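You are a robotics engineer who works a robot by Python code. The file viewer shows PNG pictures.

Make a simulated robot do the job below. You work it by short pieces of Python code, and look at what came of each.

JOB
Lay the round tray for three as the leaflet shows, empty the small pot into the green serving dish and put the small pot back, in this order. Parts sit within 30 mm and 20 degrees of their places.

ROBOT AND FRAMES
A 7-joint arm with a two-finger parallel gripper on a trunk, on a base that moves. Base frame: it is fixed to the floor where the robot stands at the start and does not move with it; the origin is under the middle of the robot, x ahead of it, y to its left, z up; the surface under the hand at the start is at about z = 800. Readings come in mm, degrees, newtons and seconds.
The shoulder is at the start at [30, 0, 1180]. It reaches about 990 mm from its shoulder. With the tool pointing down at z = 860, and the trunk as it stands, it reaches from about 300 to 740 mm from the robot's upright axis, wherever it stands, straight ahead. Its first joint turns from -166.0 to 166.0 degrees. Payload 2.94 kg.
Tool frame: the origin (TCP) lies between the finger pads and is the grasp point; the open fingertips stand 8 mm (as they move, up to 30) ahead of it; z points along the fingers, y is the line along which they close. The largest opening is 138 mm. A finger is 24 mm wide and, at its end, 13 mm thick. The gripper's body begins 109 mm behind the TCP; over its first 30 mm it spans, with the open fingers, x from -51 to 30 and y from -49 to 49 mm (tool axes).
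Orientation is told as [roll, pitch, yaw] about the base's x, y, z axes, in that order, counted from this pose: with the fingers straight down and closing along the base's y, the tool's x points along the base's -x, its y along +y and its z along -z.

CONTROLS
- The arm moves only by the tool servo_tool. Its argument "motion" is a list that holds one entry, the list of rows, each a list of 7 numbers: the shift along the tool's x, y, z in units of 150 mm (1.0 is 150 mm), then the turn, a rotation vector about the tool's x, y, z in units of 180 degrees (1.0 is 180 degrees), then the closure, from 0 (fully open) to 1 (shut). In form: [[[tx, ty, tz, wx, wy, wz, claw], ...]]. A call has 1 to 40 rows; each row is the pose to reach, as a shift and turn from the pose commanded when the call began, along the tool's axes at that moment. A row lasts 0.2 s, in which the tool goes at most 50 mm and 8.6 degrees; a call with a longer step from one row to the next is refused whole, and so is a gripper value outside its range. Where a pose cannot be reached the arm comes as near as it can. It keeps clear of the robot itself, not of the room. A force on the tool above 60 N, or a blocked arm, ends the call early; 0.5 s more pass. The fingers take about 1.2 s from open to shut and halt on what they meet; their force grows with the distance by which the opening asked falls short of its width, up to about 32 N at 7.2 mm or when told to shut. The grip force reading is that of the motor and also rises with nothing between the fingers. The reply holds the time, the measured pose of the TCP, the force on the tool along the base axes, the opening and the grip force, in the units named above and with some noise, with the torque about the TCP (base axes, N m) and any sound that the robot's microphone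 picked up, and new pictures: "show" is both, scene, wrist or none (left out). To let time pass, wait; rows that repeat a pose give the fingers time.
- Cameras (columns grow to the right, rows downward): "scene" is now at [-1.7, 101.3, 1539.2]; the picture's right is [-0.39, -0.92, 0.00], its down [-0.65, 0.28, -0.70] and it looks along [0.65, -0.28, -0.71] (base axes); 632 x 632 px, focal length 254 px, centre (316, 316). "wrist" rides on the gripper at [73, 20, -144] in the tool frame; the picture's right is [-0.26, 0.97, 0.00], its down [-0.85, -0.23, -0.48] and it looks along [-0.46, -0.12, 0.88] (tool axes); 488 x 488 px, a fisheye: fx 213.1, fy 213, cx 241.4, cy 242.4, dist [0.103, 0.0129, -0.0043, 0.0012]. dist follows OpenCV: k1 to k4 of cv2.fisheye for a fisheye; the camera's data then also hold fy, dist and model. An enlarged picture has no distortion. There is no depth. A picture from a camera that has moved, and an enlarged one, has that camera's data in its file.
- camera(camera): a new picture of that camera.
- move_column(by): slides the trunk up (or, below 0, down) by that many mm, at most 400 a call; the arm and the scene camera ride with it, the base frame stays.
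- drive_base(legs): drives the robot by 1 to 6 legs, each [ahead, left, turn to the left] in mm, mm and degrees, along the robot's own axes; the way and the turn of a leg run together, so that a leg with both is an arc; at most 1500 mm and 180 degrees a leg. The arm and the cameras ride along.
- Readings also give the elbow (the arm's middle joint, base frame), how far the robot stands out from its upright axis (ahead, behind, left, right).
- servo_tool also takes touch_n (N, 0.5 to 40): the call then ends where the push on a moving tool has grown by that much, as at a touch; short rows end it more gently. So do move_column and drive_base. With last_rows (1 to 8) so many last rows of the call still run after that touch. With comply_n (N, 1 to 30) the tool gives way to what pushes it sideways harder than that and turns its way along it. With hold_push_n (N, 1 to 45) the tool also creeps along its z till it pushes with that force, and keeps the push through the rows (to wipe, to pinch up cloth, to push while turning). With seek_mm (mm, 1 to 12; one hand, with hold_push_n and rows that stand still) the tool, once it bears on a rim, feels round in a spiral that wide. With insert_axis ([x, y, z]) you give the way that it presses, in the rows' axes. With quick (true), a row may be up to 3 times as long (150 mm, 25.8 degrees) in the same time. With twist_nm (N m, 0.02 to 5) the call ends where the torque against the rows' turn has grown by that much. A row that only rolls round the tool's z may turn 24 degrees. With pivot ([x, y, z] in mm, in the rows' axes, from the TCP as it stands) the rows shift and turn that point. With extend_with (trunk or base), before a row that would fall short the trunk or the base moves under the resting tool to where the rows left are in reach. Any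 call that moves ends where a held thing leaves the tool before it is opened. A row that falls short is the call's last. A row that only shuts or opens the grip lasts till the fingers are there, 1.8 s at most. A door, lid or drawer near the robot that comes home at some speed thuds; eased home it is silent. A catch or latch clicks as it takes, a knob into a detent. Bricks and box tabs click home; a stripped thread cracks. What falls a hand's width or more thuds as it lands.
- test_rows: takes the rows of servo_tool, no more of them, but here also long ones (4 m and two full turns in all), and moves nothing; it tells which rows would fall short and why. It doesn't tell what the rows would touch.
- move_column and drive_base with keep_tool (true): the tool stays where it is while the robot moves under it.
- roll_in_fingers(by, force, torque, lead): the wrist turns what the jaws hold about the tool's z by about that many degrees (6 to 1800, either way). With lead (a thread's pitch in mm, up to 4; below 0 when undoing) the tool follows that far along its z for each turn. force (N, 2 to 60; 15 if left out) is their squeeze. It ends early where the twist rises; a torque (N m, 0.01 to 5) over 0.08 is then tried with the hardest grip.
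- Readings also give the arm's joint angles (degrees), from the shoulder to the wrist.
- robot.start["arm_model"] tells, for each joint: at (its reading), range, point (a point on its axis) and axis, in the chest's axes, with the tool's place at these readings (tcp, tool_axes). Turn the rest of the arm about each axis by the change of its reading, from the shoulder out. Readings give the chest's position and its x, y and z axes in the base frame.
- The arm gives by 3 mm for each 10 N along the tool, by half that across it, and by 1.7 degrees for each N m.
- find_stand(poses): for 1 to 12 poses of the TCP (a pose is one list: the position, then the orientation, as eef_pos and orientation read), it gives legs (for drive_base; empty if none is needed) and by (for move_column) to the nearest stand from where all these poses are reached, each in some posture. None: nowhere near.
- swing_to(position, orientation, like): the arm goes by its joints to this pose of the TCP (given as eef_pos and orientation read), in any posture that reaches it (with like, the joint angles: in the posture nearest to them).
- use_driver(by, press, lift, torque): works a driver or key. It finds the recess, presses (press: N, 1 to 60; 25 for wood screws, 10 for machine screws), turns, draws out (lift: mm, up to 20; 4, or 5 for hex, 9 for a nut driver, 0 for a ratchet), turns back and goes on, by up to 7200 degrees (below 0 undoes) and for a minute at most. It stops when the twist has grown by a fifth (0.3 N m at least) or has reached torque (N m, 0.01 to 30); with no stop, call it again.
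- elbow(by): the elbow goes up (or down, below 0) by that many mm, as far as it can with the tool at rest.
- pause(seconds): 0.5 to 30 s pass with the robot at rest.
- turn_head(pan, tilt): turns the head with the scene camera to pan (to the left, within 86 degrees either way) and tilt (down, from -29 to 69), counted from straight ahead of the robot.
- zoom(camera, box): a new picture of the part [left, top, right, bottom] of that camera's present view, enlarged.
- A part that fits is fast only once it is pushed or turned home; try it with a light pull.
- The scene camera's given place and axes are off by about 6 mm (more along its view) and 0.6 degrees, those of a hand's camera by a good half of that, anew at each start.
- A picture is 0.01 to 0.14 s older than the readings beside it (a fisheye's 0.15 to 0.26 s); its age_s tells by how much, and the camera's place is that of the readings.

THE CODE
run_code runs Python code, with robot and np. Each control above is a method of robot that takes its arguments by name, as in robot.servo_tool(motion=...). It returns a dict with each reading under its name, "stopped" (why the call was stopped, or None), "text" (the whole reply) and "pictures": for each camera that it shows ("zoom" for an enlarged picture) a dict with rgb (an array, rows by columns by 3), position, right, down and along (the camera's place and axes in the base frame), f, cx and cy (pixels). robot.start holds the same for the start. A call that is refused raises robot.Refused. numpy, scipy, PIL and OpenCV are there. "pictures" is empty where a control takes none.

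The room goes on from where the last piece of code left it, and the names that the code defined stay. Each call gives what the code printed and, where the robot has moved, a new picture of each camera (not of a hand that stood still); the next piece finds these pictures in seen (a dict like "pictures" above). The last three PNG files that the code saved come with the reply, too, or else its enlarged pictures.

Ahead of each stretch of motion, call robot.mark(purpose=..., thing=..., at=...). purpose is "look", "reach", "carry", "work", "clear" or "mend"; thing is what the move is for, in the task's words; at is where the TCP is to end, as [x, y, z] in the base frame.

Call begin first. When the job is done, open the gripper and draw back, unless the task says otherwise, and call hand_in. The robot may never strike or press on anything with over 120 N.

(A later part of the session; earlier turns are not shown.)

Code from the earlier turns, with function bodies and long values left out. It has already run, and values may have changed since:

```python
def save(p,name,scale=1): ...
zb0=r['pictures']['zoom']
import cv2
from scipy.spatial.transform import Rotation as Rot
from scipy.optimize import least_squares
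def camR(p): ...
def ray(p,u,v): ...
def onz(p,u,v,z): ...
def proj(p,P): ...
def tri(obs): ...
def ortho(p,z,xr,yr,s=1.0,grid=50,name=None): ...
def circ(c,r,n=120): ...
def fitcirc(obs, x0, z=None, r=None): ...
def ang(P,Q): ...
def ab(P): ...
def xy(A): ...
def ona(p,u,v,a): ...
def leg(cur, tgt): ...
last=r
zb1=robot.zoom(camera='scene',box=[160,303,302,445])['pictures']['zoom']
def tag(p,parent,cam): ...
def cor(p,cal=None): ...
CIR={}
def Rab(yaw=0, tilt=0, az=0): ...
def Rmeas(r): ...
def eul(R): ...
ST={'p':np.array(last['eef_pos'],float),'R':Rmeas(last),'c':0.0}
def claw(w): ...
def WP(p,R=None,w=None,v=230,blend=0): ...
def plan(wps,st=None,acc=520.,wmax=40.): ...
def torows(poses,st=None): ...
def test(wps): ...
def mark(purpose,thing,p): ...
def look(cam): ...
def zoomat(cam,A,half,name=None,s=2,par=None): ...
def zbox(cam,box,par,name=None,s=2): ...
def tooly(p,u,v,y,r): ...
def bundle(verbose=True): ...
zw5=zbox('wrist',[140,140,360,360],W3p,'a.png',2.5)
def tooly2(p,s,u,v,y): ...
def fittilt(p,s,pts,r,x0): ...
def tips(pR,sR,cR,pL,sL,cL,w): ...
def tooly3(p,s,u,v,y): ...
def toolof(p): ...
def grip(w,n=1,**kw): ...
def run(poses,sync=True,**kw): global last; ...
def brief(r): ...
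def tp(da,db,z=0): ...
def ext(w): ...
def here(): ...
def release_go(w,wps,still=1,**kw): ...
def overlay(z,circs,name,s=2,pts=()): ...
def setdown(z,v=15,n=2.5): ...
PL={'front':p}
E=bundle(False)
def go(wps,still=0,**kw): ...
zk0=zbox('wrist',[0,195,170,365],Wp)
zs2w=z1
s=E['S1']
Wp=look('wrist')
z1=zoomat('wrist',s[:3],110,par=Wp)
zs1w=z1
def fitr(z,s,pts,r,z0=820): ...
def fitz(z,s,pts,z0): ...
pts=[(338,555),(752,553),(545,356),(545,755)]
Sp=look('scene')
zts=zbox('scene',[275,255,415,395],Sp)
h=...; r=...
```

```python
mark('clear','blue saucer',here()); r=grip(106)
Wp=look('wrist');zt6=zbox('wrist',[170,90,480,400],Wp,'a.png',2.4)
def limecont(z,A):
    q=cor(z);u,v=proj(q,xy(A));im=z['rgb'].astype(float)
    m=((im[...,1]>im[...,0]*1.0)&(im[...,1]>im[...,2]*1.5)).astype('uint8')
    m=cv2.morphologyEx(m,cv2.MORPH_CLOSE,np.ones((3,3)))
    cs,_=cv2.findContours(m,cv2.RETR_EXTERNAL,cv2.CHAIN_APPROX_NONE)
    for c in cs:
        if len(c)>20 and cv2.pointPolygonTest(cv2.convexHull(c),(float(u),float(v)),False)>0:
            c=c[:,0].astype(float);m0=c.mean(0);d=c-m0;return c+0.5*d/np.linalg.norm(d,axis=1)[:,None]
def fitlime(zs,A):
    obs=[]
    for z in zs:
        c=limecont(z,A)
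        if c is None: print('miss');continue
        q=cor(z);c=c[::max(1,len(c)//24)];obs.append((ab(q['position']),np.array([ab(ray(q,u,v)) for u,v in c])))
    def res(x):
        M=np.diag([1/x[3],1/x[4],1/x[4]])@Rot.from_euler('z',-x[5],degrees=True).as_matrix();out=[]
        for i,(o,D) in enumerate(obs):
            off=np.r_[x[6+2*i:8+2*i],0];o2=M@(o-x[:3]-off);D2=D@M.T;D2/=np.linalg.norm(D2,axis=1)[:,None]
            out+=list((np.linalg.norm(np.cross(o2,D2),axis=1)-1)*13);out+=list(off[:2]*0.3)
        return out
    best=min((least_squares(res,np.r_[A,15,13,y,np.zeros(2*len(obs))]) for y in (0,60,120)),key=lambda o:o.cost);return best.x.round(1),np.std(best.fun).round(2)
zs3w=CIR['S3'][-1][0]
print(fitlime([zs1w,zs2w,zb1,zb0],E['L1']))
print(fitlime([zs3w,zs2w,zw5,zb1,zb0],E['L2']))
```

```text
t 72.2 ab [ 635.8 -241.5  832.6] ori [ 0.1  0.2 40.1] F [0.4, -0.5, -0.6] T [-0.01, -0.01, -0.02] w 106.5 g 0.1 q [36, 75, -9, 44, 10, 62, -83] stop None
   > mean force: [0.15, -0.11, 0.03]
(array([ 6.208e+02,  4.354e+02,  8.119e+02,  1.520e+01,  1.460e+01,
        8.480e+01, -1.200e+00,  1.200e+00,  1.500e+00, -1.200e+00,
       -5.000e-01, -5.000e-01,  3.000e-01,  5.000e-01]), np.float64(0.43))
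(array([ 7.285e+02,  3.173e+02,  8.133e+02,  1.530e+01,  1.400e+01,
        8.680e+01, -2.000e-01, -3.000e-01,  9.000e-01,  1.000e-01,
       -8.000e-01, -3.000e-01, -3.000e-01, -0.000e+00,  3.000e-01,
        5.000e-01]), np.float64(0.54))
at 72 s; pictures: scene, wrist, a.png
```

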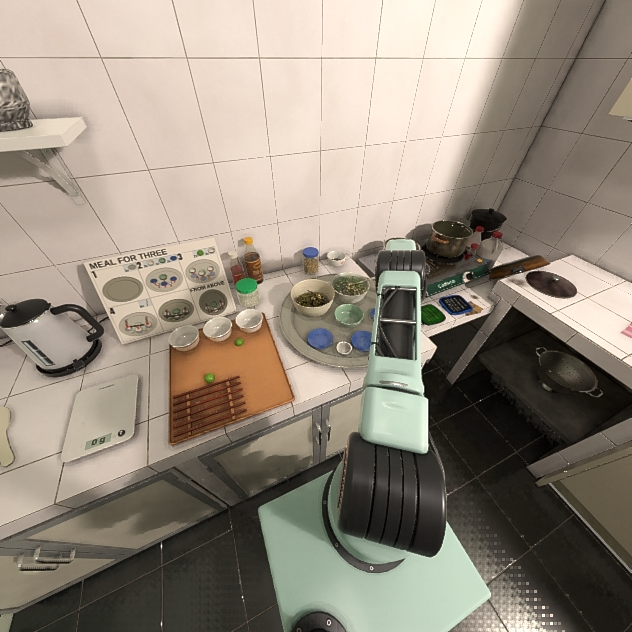

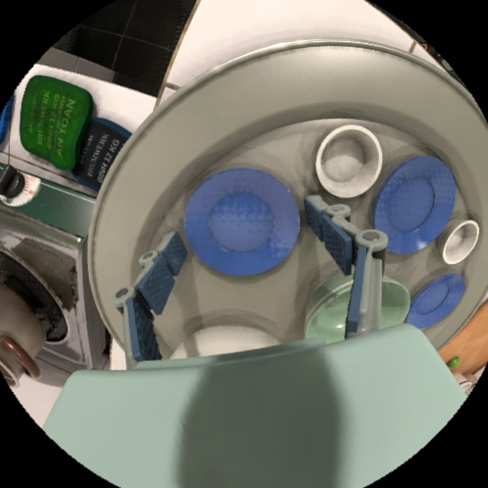

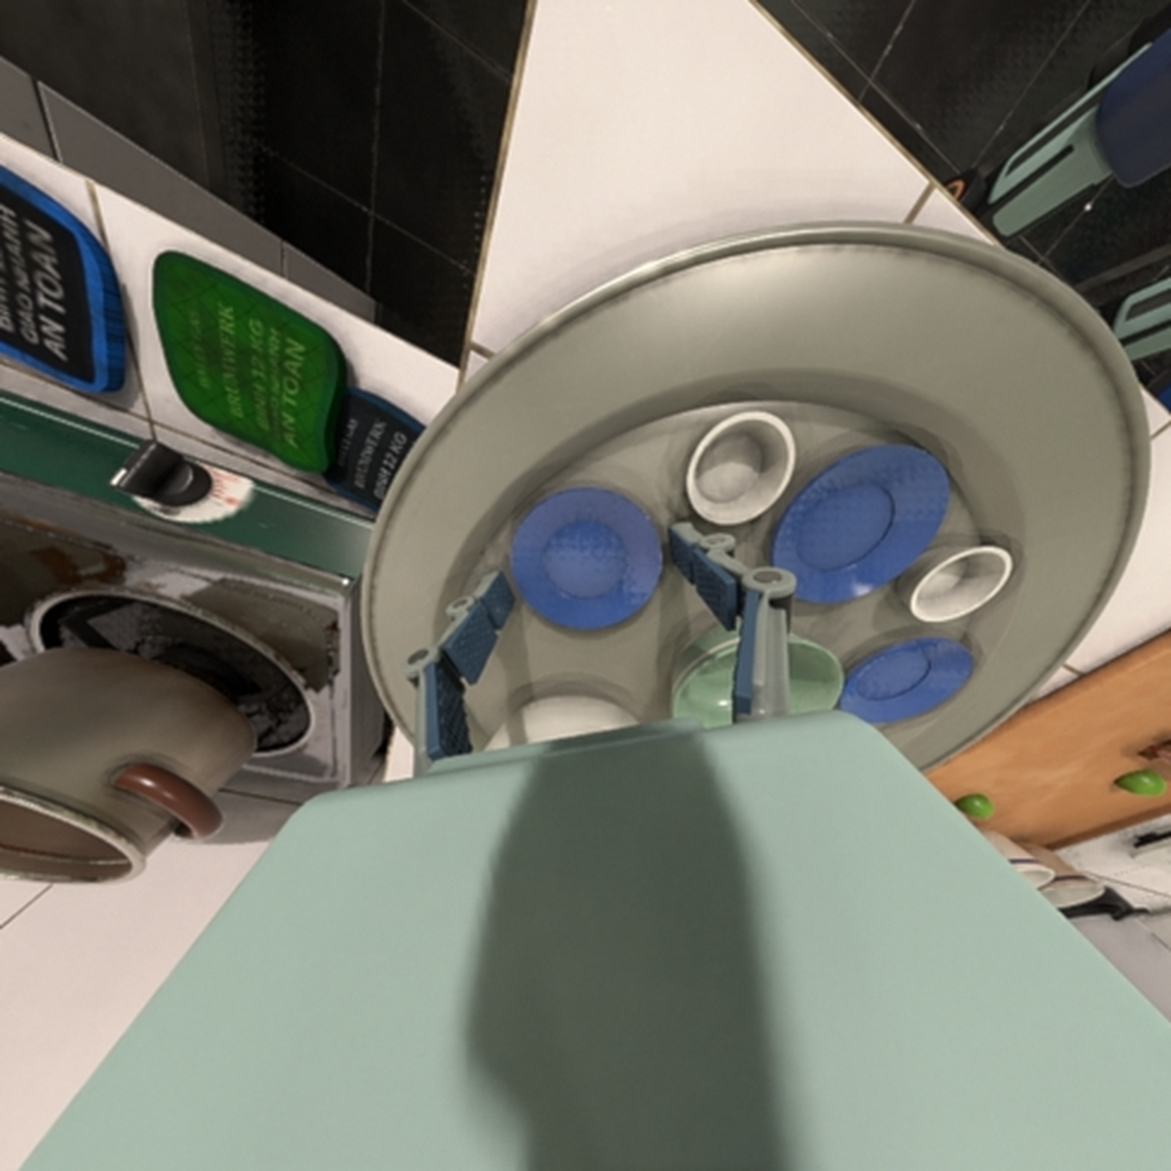

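```python
np.set_printoptions(suppress=True,linewidth=150)
def fitlime(zs,A):
    obs=[]
    for z in zs:
        c=limecont(z,A)
        if c is None: print('miss');continue
        q=cor(z);c=c[::max(1,len(c)//24)];obs.append((ab(q['position']),np.array([ab(ray(q,u,v)) for u,v in c])))
    def res(x):
        M=np.diag([1/x[3],1/x[4],1/x[6]])@Rot.from_euler('z',-x[5],degrees=True).as_matrix();out=[]
        for i,(o,D) in enumerate(obs):
            off=np.r_[x[7+2*i:9+2*i],0];o2=M@(o-x[:3]-off);D2=D@M.T;D2/=np.linalg.norm(D2,axis=1)[:,None]
            out+=list((np.linalg.norm(np.cross(o2,D2),axis=1)-1)*13);out+=list(off[:2]*0.3)
        return out
    best=min((least_squares(res,np.r_[A,15,13,y,13,np.zeros(2*len(obs))]) for y in (0,60,120)),key=lambda o:o.cost);return best.x.round(1),np.std(best.fun).round(2)
print(fitlime([zs1w,zs2w,zb1,zb0,zk0],E['L1']))
print(fitlime([zs3w,zs2w,zw5,zb1,zb0,zk0],E['L2']))
zoomat('wrist',E['L2'],20,'a.png',1.5,Wp)
Sp=look('scene');zoomat('scene',E['L1'],14,'b.png',1.2,Sp)
for k,pts,r_ in (('right',[(511,558),(664,558),(587,487),(587,631)],47.8),('cupR',[(686,480),(796,452),(752,411),(728,526)],27),('front',[(771,555),(950,490),(895,444),(825,604)],47.8),('cupL',[(908,600),(1012,565),(985,546),(935,622)],27)):
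    print(k,fitr(zt6,2.4,pts,r_),PL[k].round(1))
for k,pts,z_ in (('left',[(293,752),(526,760),(410,663),(410,845)],818.5),('front',[(689,772),(925,785),(800,684),(815,870)],818.5),('cupR',[(921,693),(1056,706),(982,648),(995,751)],823.5),('cupL',[(555,835),(695,843),(622,783),(628,896)],823.5),('G',[(537,530),(802,541),(665,443),(672,631)],848.5)):
    print(k,fitz(zts,2,pts,z_))
```

```text
(array([621.6, 436.3, 808.7,  15.4,  15.7, 131.9,  12.1,  -1.9,   0.1,  -0.9,   0. ,   1.2,  -0.8,   2.5,   1.1,  -0.9,  -0.4]), np.float64(0.28))
(array([730.5, 317.7, 810.1,  15.2,  15.8, 141. ,  11.7,  -0.1,   1. ,  -0.6,  -0.1,   1.6,  -0.1,   0.6,  -0.2,   1.7,   1.2,  -3.1,  -1.8]), np.float64(0.36))
right [ 634.2 -239.6  819.9] [ 637.2 -242.8    0. ]
cupR [ 551.5 -192.6  825.4] [ 552.8 -191.6    0. ]
front [ 549.5 -104.3  818.7] [ 548.6 -106.1    0. ]
cupL [547.6 -27.1 826.8] [548.3 -20.4   0. ]
left [624.6  38.8 818.5  47.6]
front [ 550.2 -103.1  818.5   47.7]
cupR [ 551.4 -190.   823.5   27.8]
cupL [547.  -18.4 823.5  27.4]
G [ 667.7 -101.4  848.5   56.6]
at 72 s; pictures: a.png, b.png
```

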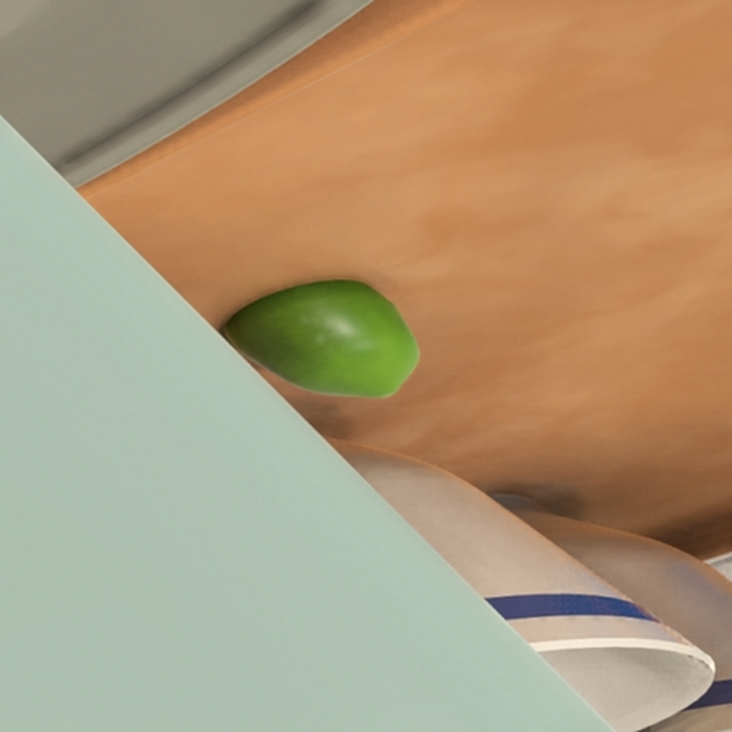

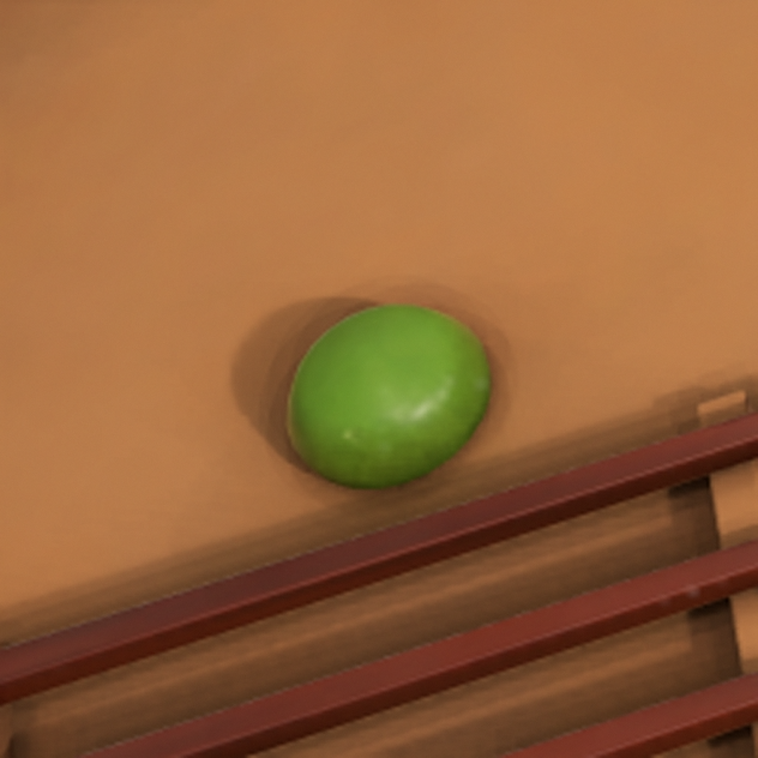

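```python
PL.update(right=np.array([634.8,-240.3,0]),front=np.array([549.7,-103.7,0]),left=np.array([625.2,37.5,0]),cupR=np.array([551.3,-191.7,0]),cupL=np.array([547.5,-19.5,0]),G=np.array([667.7,-101.5,0]))
h=here();s=np.array([621.3,436.0,809])
mark('reach','lime half',[s[0],s[1],834])
r=go([WP([h[0],h[1],912],v=170,blend=35),WP([615,0,912],Rab(28),w=46,blend=150),WP([s[0],s[1],895],Rab(10),blend=30),WP([s[0],s[1],852],v=100)],still=2)
Wp=look('wrist');z1=zoomat('wrist',s[:3],70,par=Wp);overlay(z1,[np.r_[s[:2],804,15.5]],'b.png',2,[s])
```

```text
t 76.9 ab [623.6 435.2 851.3] ori [ 0.1 -0.2  9.9] F [-0.7, -0.5, 0.0] T [-0.01, -0.01, 0.0] w 45.9 g 0.2 q [-36, 55, -15, 84, 18, 42, 4] stop None
   > mean force: [0.29, 0.27, -0.61]
   dev [ 2.3 -0.8 -0.7] [ 0.1 -0.2 -0.1]
at 77 s; pictures: scene, wrist, b.png
```

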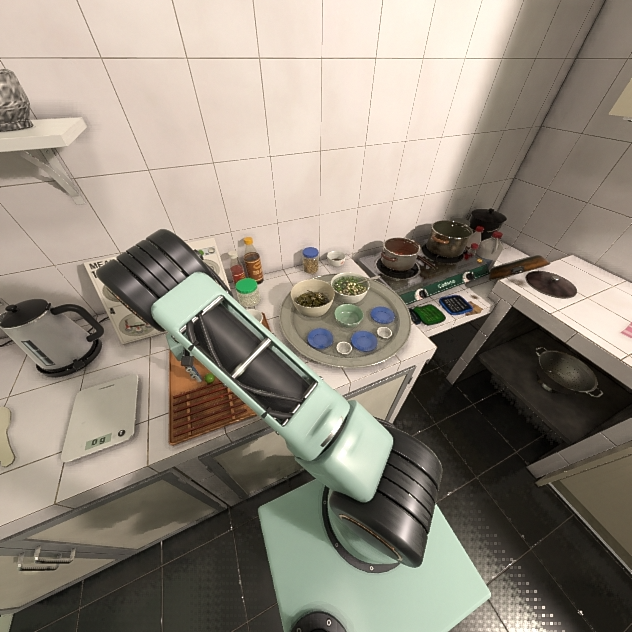

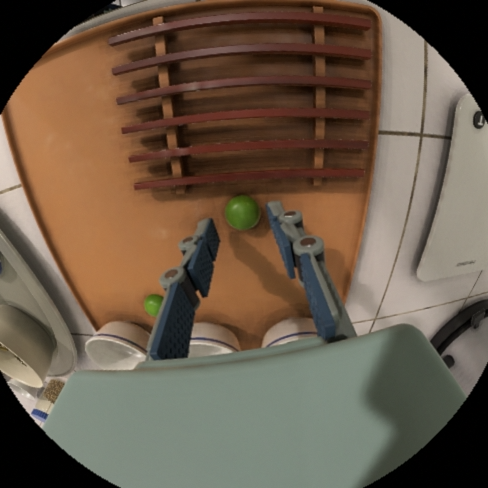

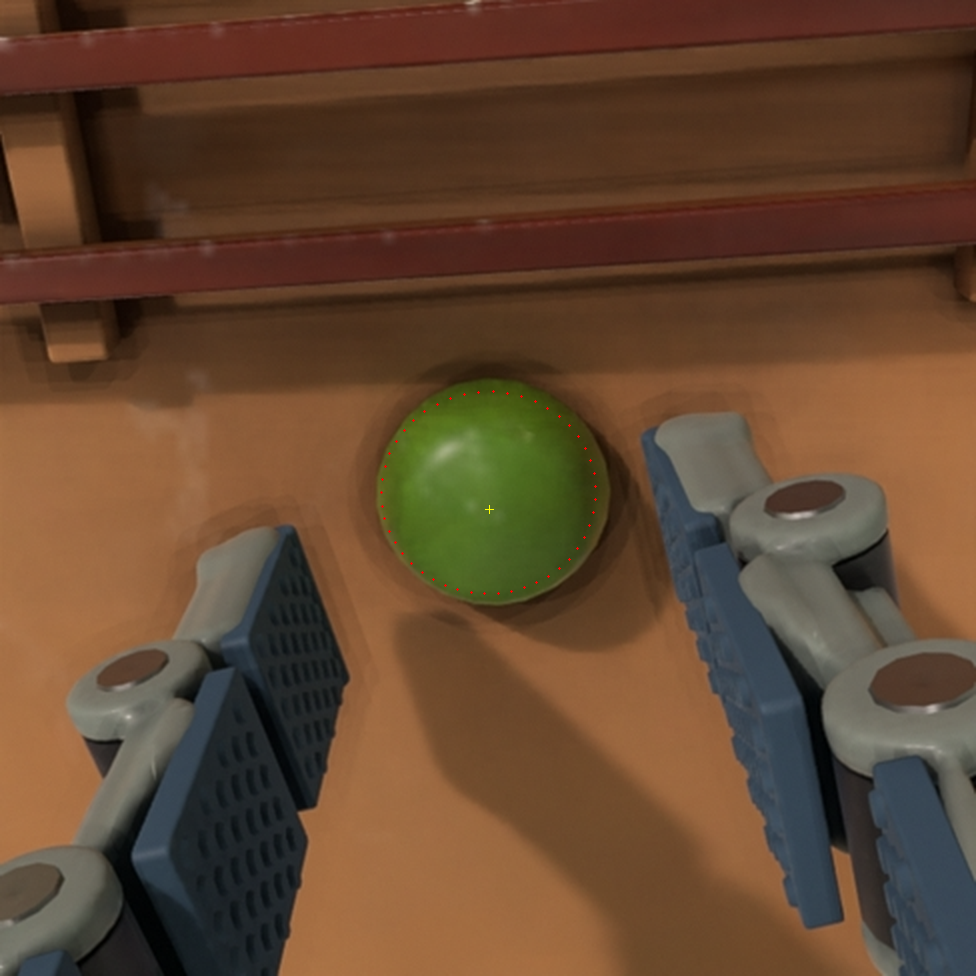

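```python
zk2=zbox('wrist',[90,0,250,200][:2]+[290,200],Wp,'a.png',2.5);zk3=zbox('wrist',[210,0,410,200],Wp,'b.png',2.5)
s=fitz(z1,2,[(376,495),(611,492),(492,378),(410,412),(576,410)],804);print(s,ab(toolof(z1)[0]),here())
def touch_back(p,zlow,up,n=2.5,v=18):
    ps=plan([WP([p[0],p[1],zlow+9],v=60),WP([p[0],p[1],zlow],v=v)])
    ps.append((ps[-1][0]+np.array([0,0,up]),ps[-1][1],ps[-1][2]))
    return run(ps,sync=False,touch_n=n,last_rows=1)
r=touch_back([s[0]-1,s[1]+0.3],829,1.5)
```

```text
[621.  436.8 804.   17. ] [623.42088423 434.9031579  851.26977255] [622.22336381 435.6716917  851.72      ]
t 79.2 ab [620.2 435.9 836.2] ori [ 0.1 -0.3  9.9] F [-0.3, 0.0, 0.7] T [-0.03, 0.03, -0.01] w 45.9 g 0.1 q [-36, 57, -14, 84, 18, 41, 4] stop None
   > a touch in row 5; it went on from row 6
   dev [ 0.2 -1.2  5.7] [ 0.  -0.2 -0.1]
at 79 s; pictures: scene, wrist, a.png, b.png
```

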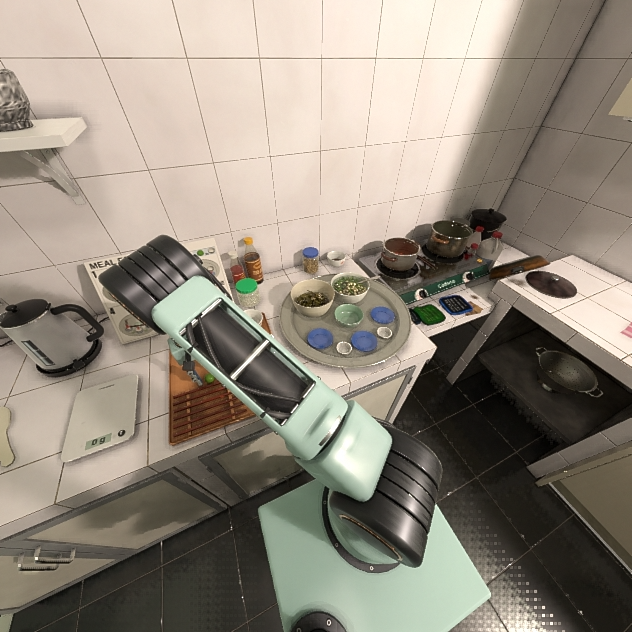

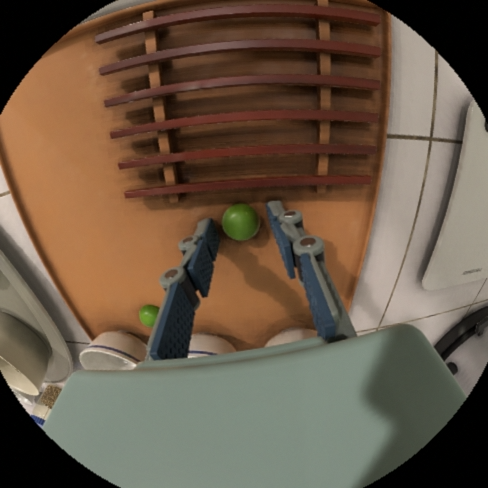

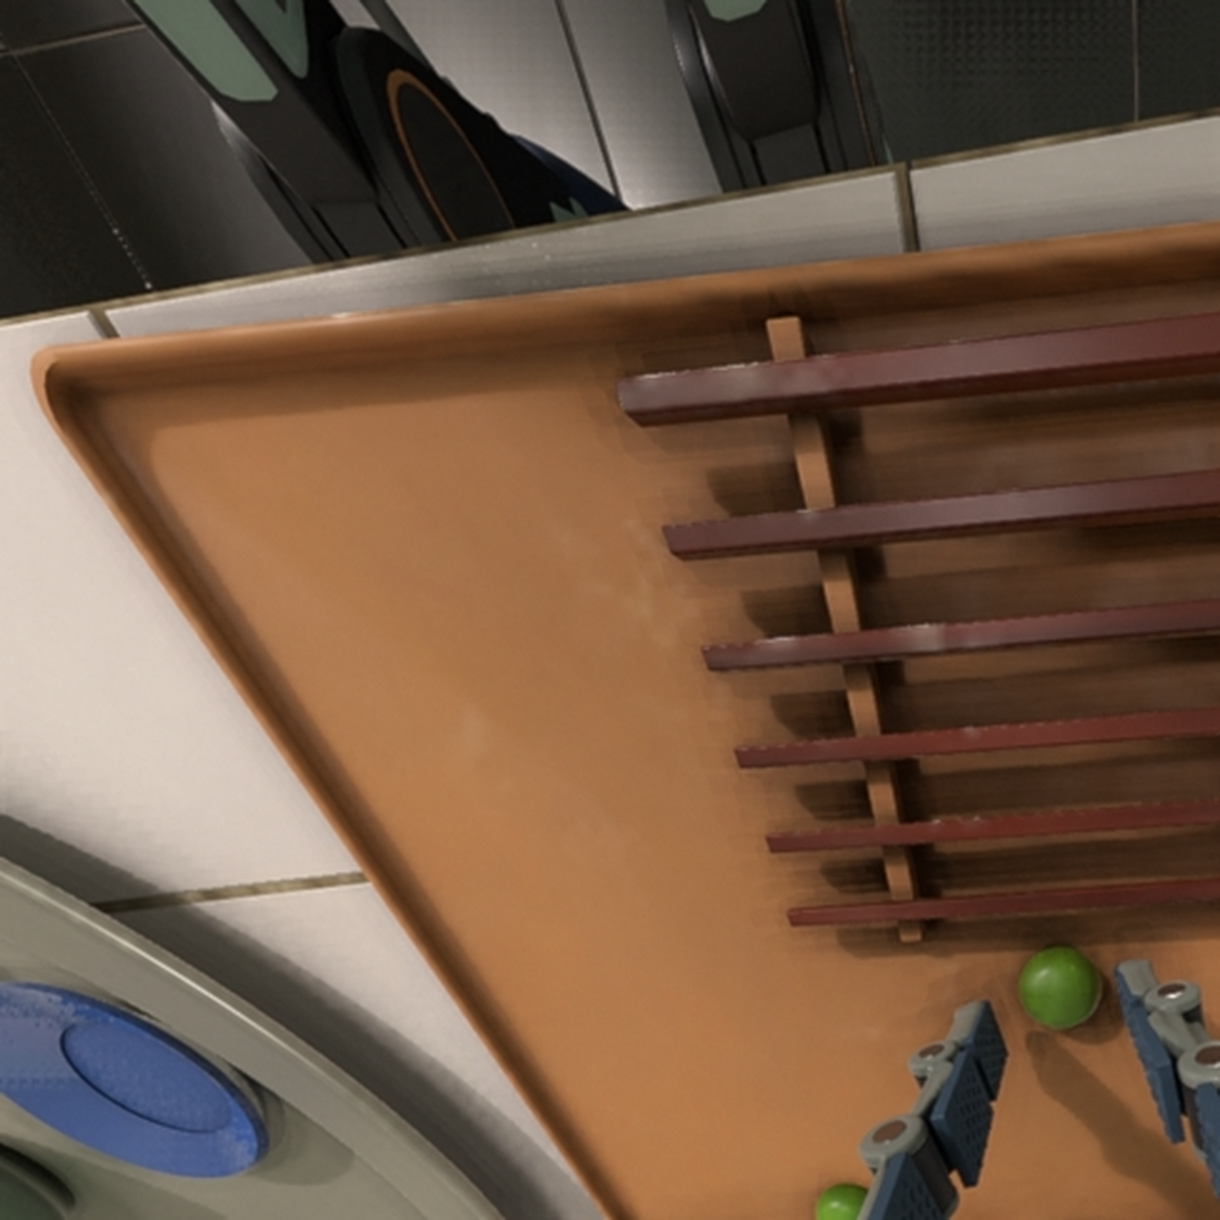

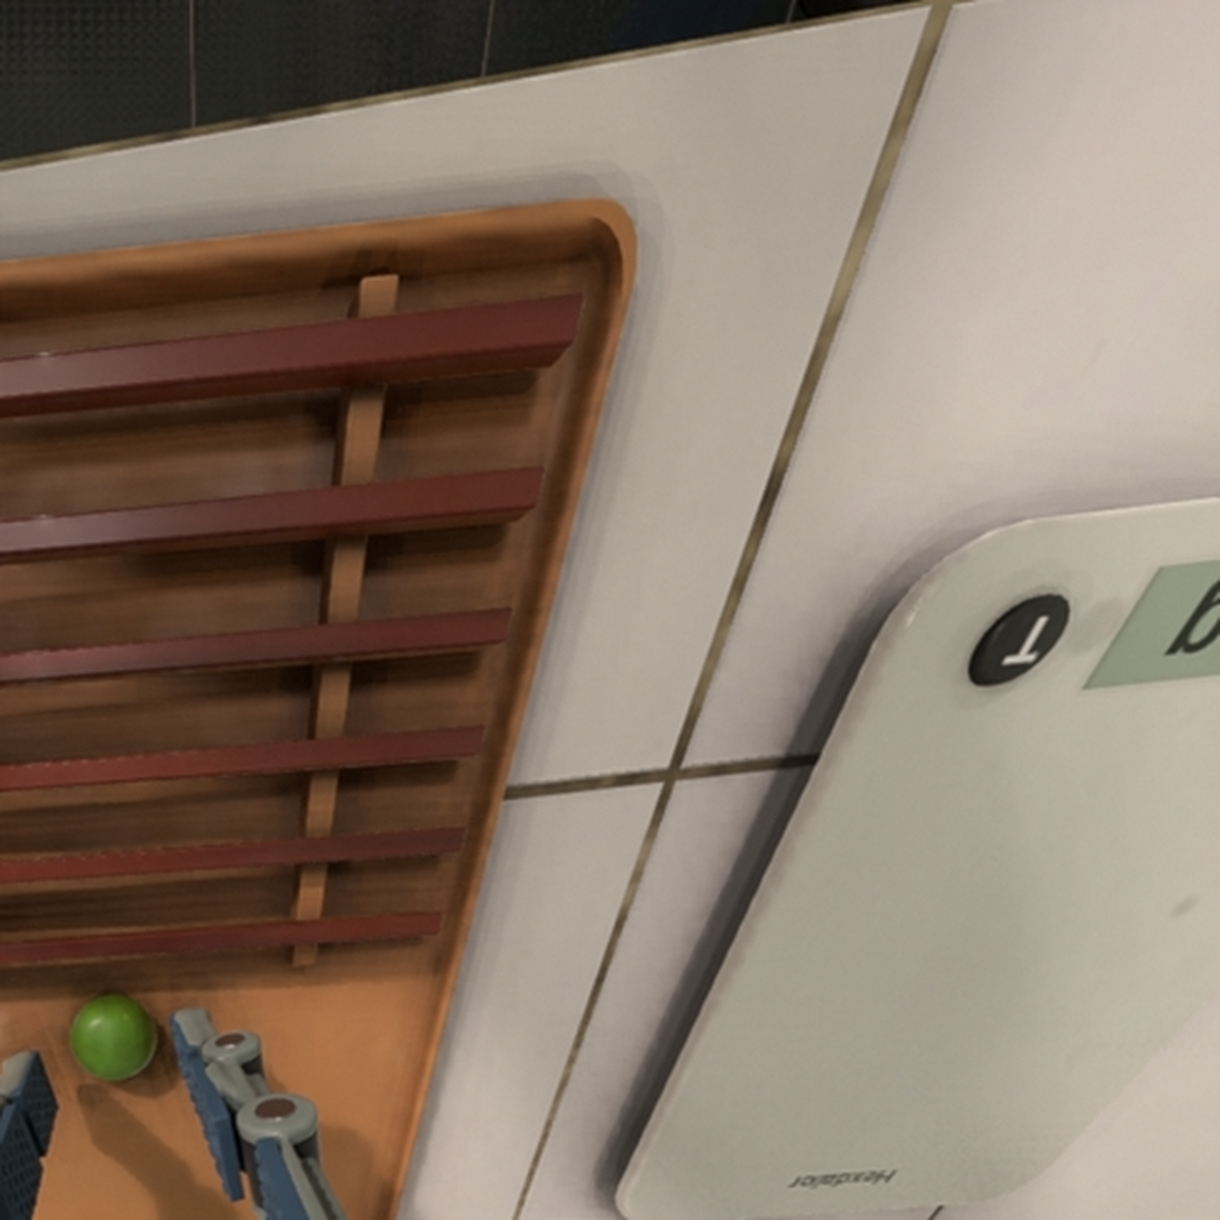

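```python
def resync(): ST['p']=np.array(last['eef_pos'],float)
resync();r=grip(27)
Wp=look('wrist');zoomat('wrist',[620,436,810],50,'a.png',1.6,Wp)
```

```text
t 80.2 ab [620.1 435.9 836.2] ori [ 0.1 -0.3  9.9] F [0.5, -0.4, 0.1] T [-0.02, 0.0, 0.0] w 32.7 g 18.1 q [-36, 57, -14, 84, 18, 41, 4] stop None
   > mean force: [-0.11, 0.03, -0.02]
at 80 s; pictures: scene, wrist, a.png
```

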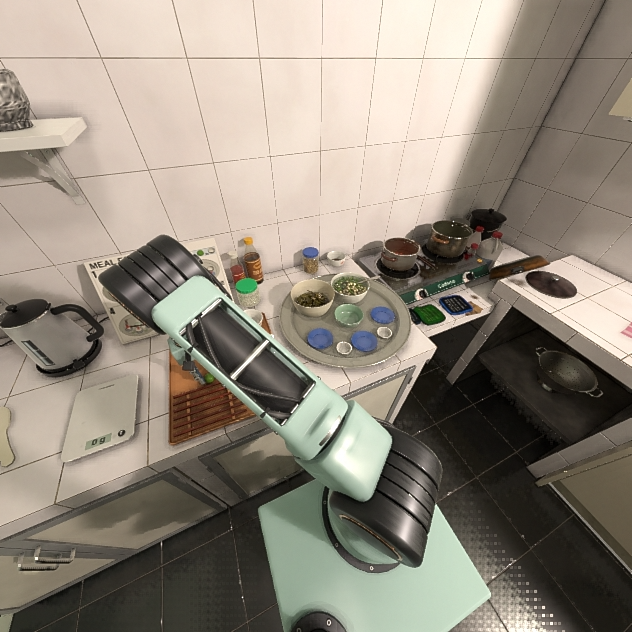

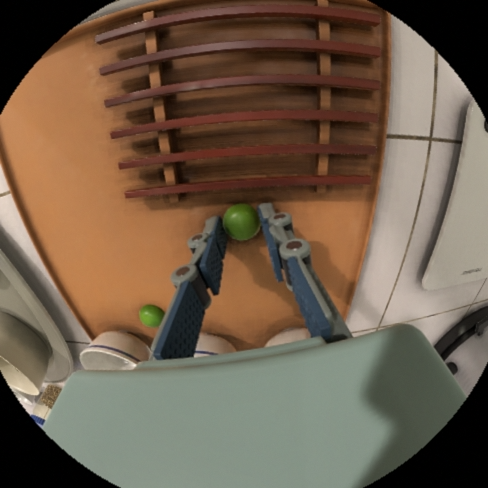

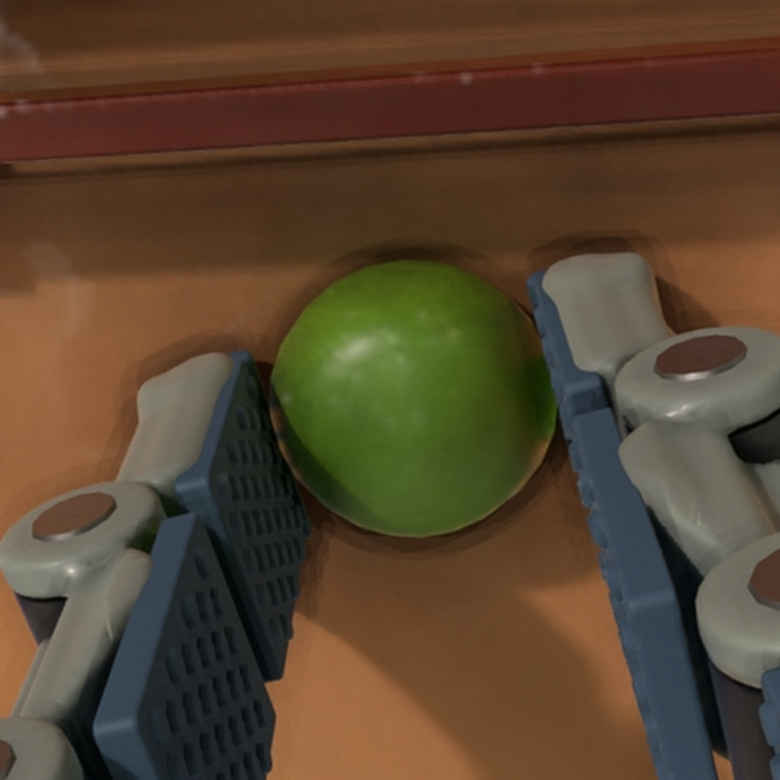

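```python
h=here();p=PL['cupR']
mark('carry','lime half',[p[0],p[1],856])
r=go([WP([h[0],h[1],890],v=130,blend=30),WP([p[0],p[1],890],Rab(10),blend=22),WP([p[0],p[1],863],v=80)],still=2)
Wp=look('wrist');z1=zoomat('wrist',[p[0],p[1],824],60,par=Wp);overlay(z1,[np.r_[p[:2],824,27]],'a.png',2)
```

```text
t 84.7 ab [ 552.1 -190.2  861.7] ori [-0.1 -0.2  9.9] F [0.0, 0.3, -0.1] T [-0.05, 0.03, 0.0] w 32.7 g 18.8 q [33, 55, -12, 81, 14, 45, -59] stop None
   > mean force: [0.14, -0.25, -0.63]
   dev [ 0.8  1.5 -1.3] [-0.1 -0.2 -0.1]
at 85 s; pictures: scene, wrist, a.png
```

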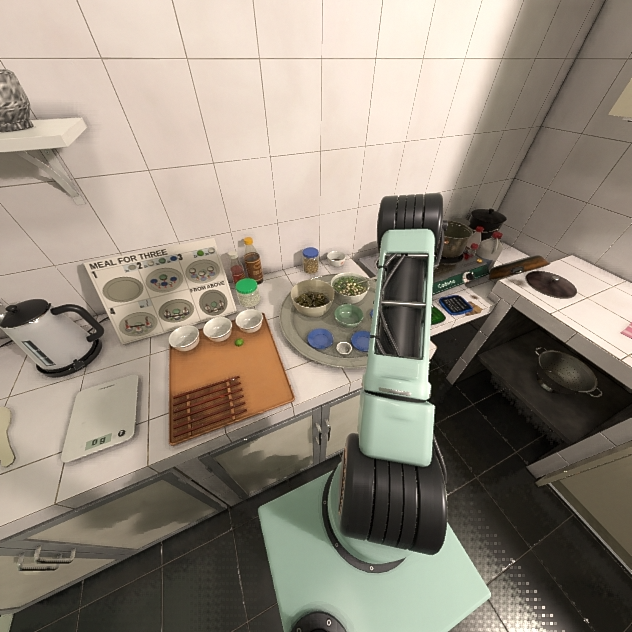

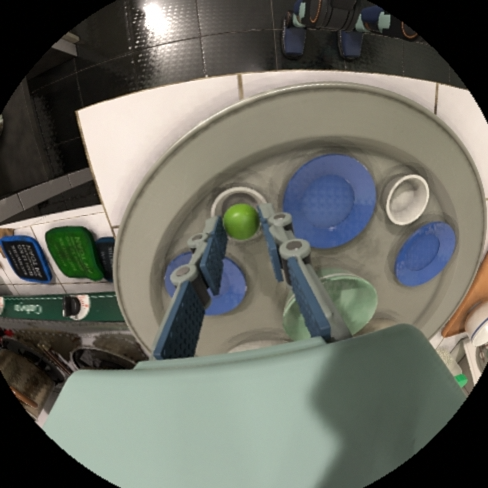

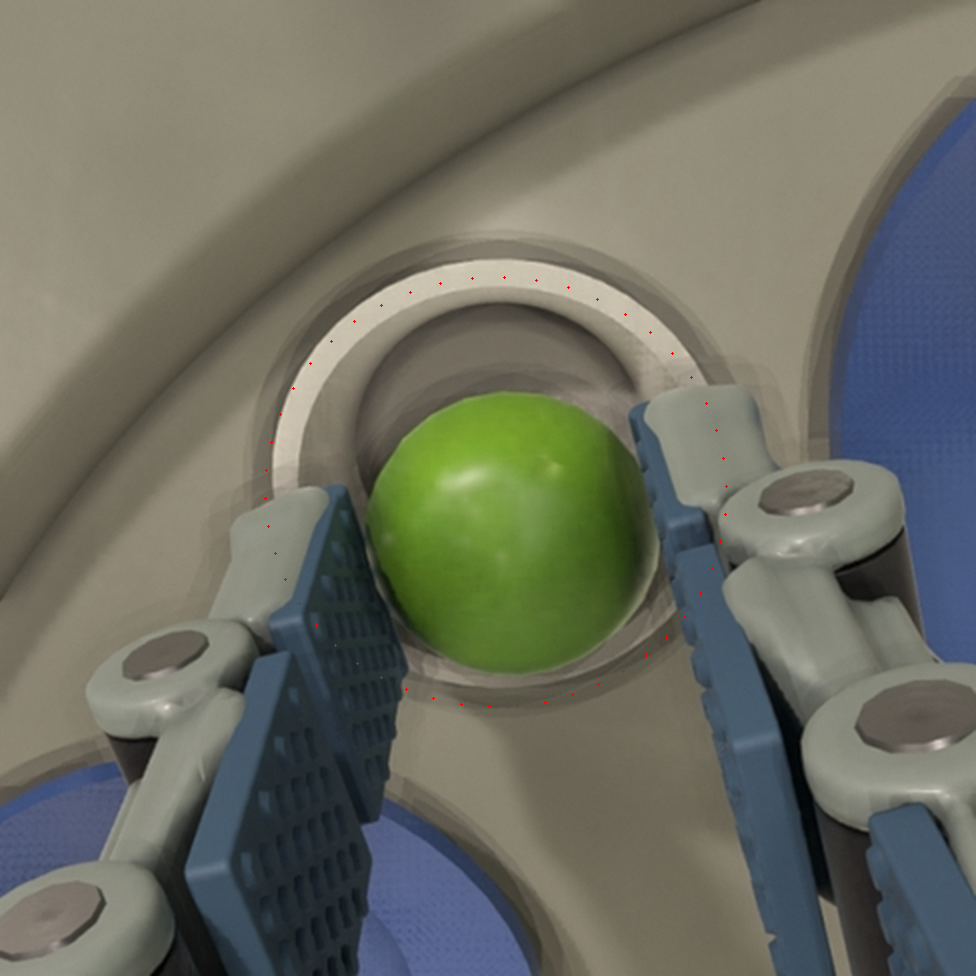

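```python
c=fitr(z1,2,[(272,470),(500,258),(705,382),(500,688),(350,311),(630,300)],27);t=ab(toolof(z1)[0])
l=fitz(z1,2,[(366,520),(657,525),(513,391),(410,432),(612,428)],t[2]-31.3);print('cup',c,'lime',l,'tool',t)
zq=zbox('wrist',[265,130,475,340],Wp,'b.png',2.2);zt7=zq
d=c[:2]-l[:2];h=here();zt=min(856.5,c[2]+31.5);print(d,zt)
r=go([WP([h[0]+d[0],h[1]+d[1],zt],v=30)],still=1)
mark('clear','lime half',here());r=grip(42)
```

```text
cup [ 550.2 -191.2  821.2] lime [ 551.6 -189.9  831.2   16.5] tool [ 552.08081952 -190.31464814  862.50124627]
[-1.4 -1.3] 852.7
t 85.5 ab [ 550.2 -192.   852.9] ori [ 0.  -0.1  9.9] F [-0.4, 0.6, -0.2] T [0.02, 0.01, 0.02] w 32.7 g 18.8 q [33, 56, -11, 81, 14, 44, -60] stop None
t 86.1 ab [ 551.1 -192.   852.9] ori [ 0.  -0.2  9.9] F [0.2, -0.1, 0.1] T [-0.03, 0.01, 0.01] w 41.6 g 0.0 q [32, 56, -13, 81, 15, 44, -61] stop None
   > mean force: [0.4, 0.12, 0.27]
at 86 s; pictures: scene, wrist, b.png
```

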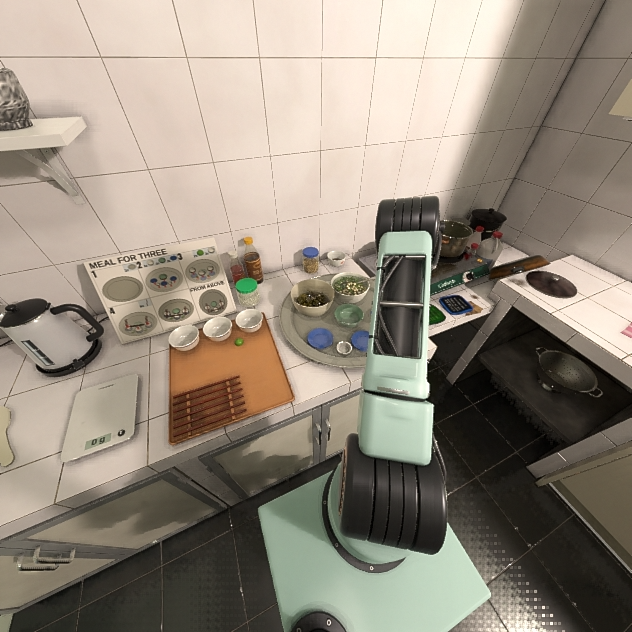

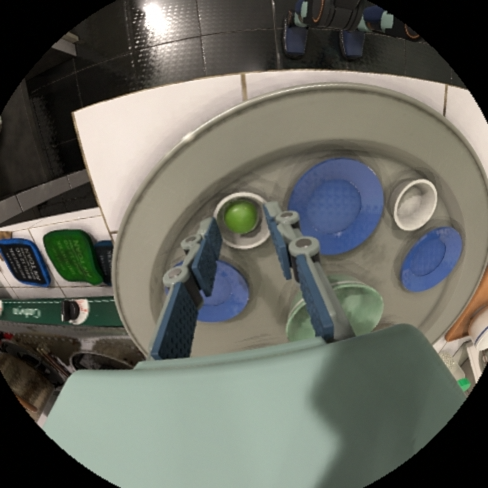

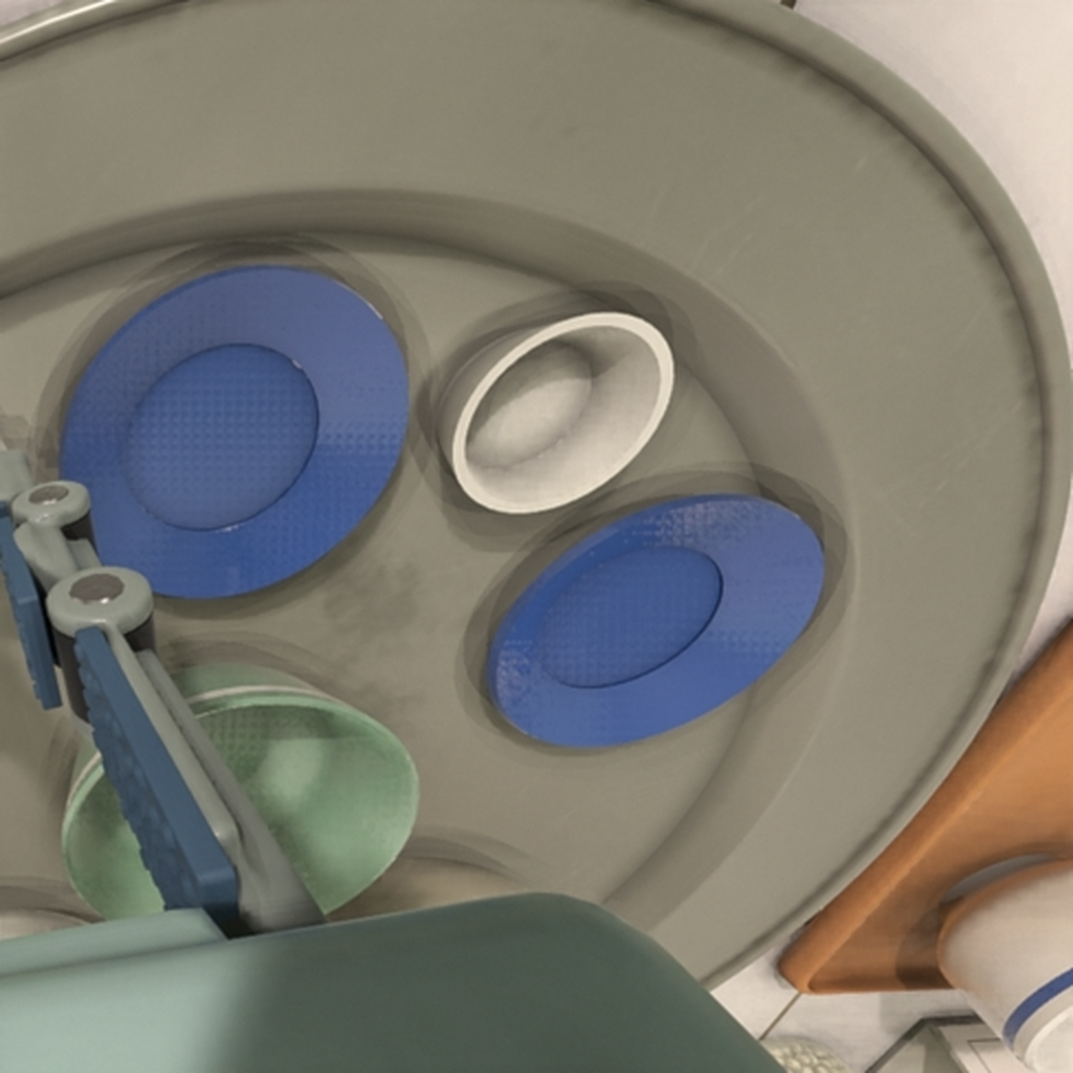

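```python
Wp=look('wrist');zoomat('wrist',[551,-191,815],45,'a.png',1.4,Wp)
h=here();s=E['B3']
wps=[WP([h[0],h[1],915],v=170,blend=35),WP([680,130,930],Rab(35),w=116,blend=100),WP([s[0],s[1],930],Rab(45),blend=22),WP([s[0],s[1],897],v=100)]
test(wps+[WP([s[0],s[1],866])])
mark('reach','rice bowl',[s[0],s[1],868])
r=go(wps,still=2)
Wp=look('wrist');z1=zoomat('wrist',s[:3],110,par=Wp);overlay(z1,[E[k] for k in ('B1','B2','B3')],'b.png',2.2)
```

```text
18 every row is in reach
t 89.9 ab [784.4 258.6 897.8] ori [ 0.2  0.  45. ] F [-0.6, 0.2, 0.5] T [0.04, 0.04, 0.02] w 115.8 g 0.1 q [-8, 68, -5, 46, 5, 66, -41] stop None
   > mean force: [0.42, 0.62, -0.4]
at 90 s; pictures: scene, wrist, a.png, b.png
```

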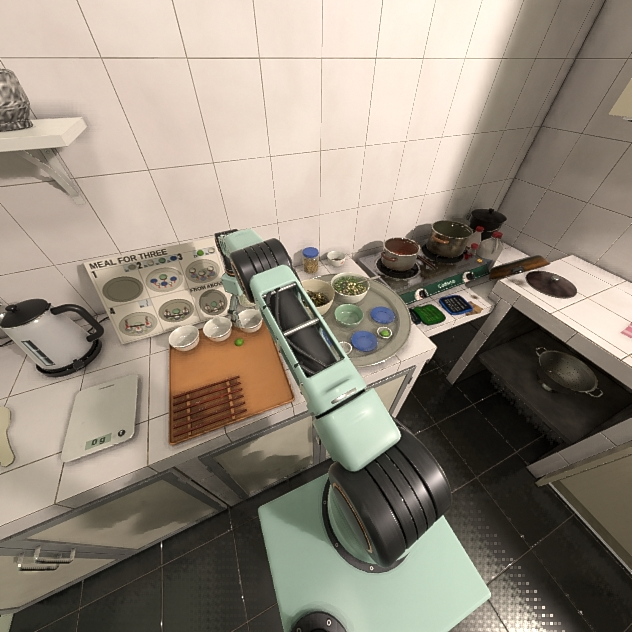

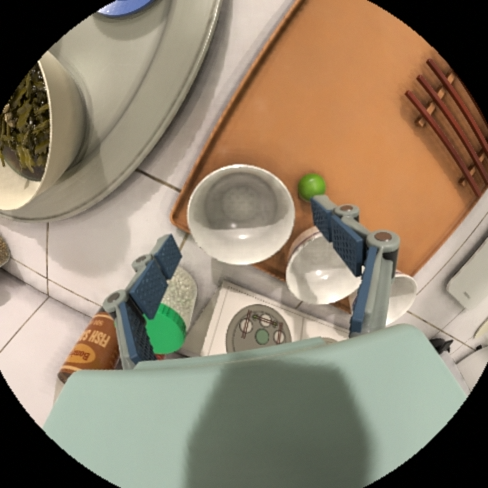

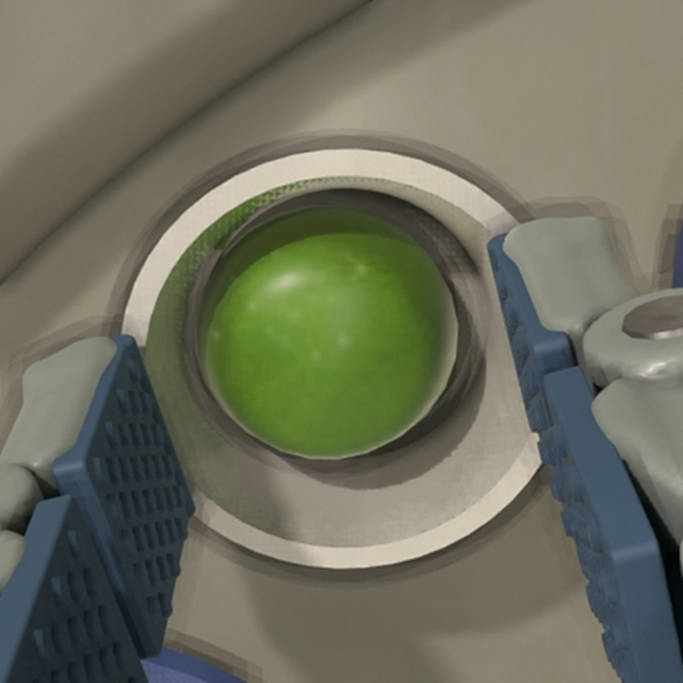

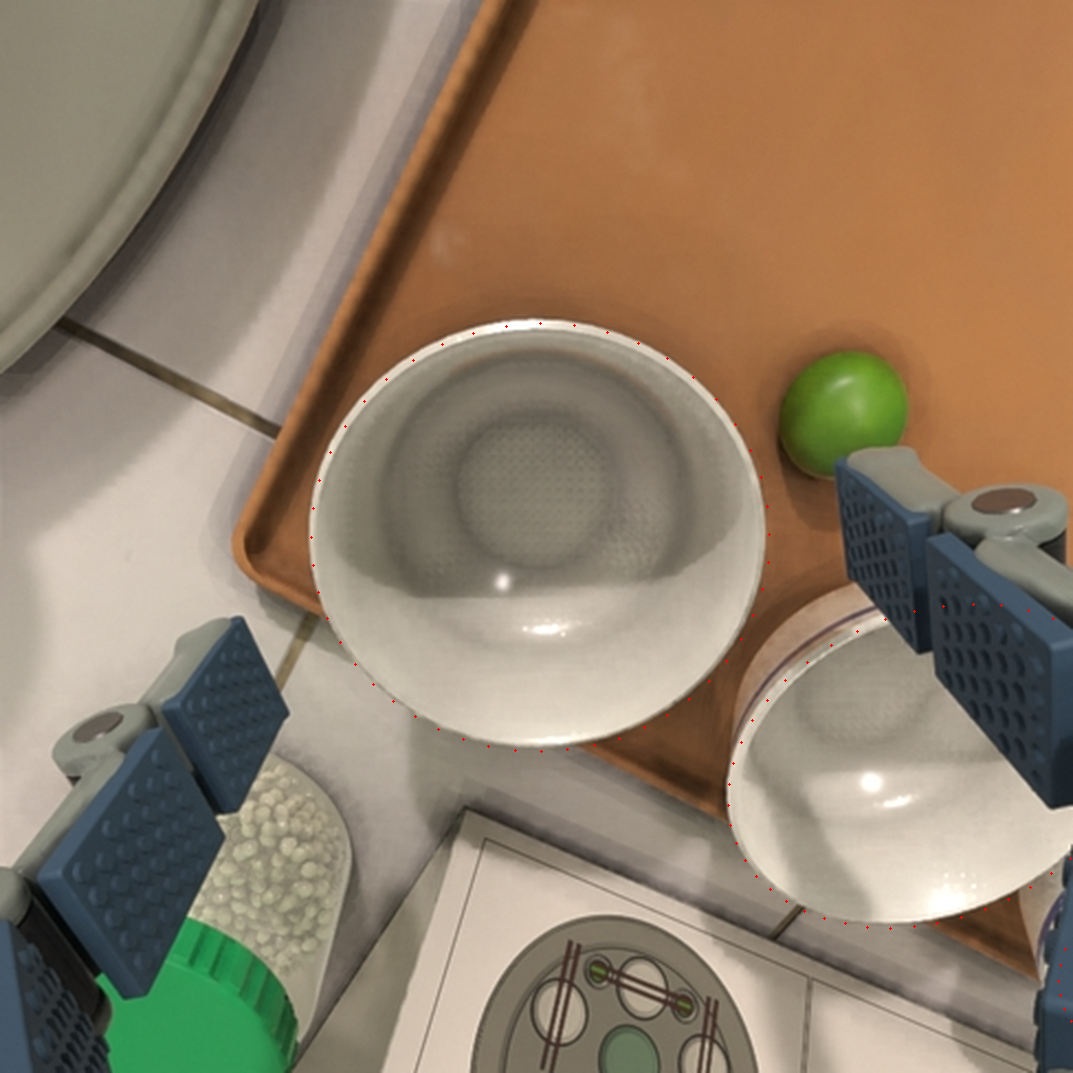

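```python
zl3=zbox('wrist',[218,290,298,370],Wp)
pts=[(308,530),(766,530),(537,319),(537,746)];s=fitr(z1,2.2,pts,49.5,860);print(s,fitz(z1,2.2,pts,860),'B2',fitr(z1,2.2,[(726,790),(885,922),(860,622),(1050,870)],49.5,860))
def ellfit(z,name):
    save(z,name,2.4)
ellfit(zl3,'a.png')
r=go([WP([s[0],s[1],866],v=90)],still=1)
if abs(r['force'][2])<3: r=grip(92)
```

```text
[784.3 257.1 859.9] [784.3 257.1 860.   49.5] B2 [786.7 369.7 862.1]
t 90.9 ab [783.1 256.9 865.7] ori [ 0.2  0.  45. ] F [-0.4, -0.2, -1.9] T [0.0, 0.03, -0.01] w 115.8 g 0.0 q [-8, 71, -5, 46, 5, 63, -41] stop None
t 92.0 ab [783.1 256.9 866. ] ori [ 0.2  0.  45. ] F [0.5, -0.8, 0.1] T [-0.01, 0.02, 0.01] w 99.0 g 25.4 q [-8, 71, -5, 46, 5, 63, -41] stop None
   > mean force: [0.22, -0.05, 0.2]
at 92 s; pictures: scene, wrist, a.png
```

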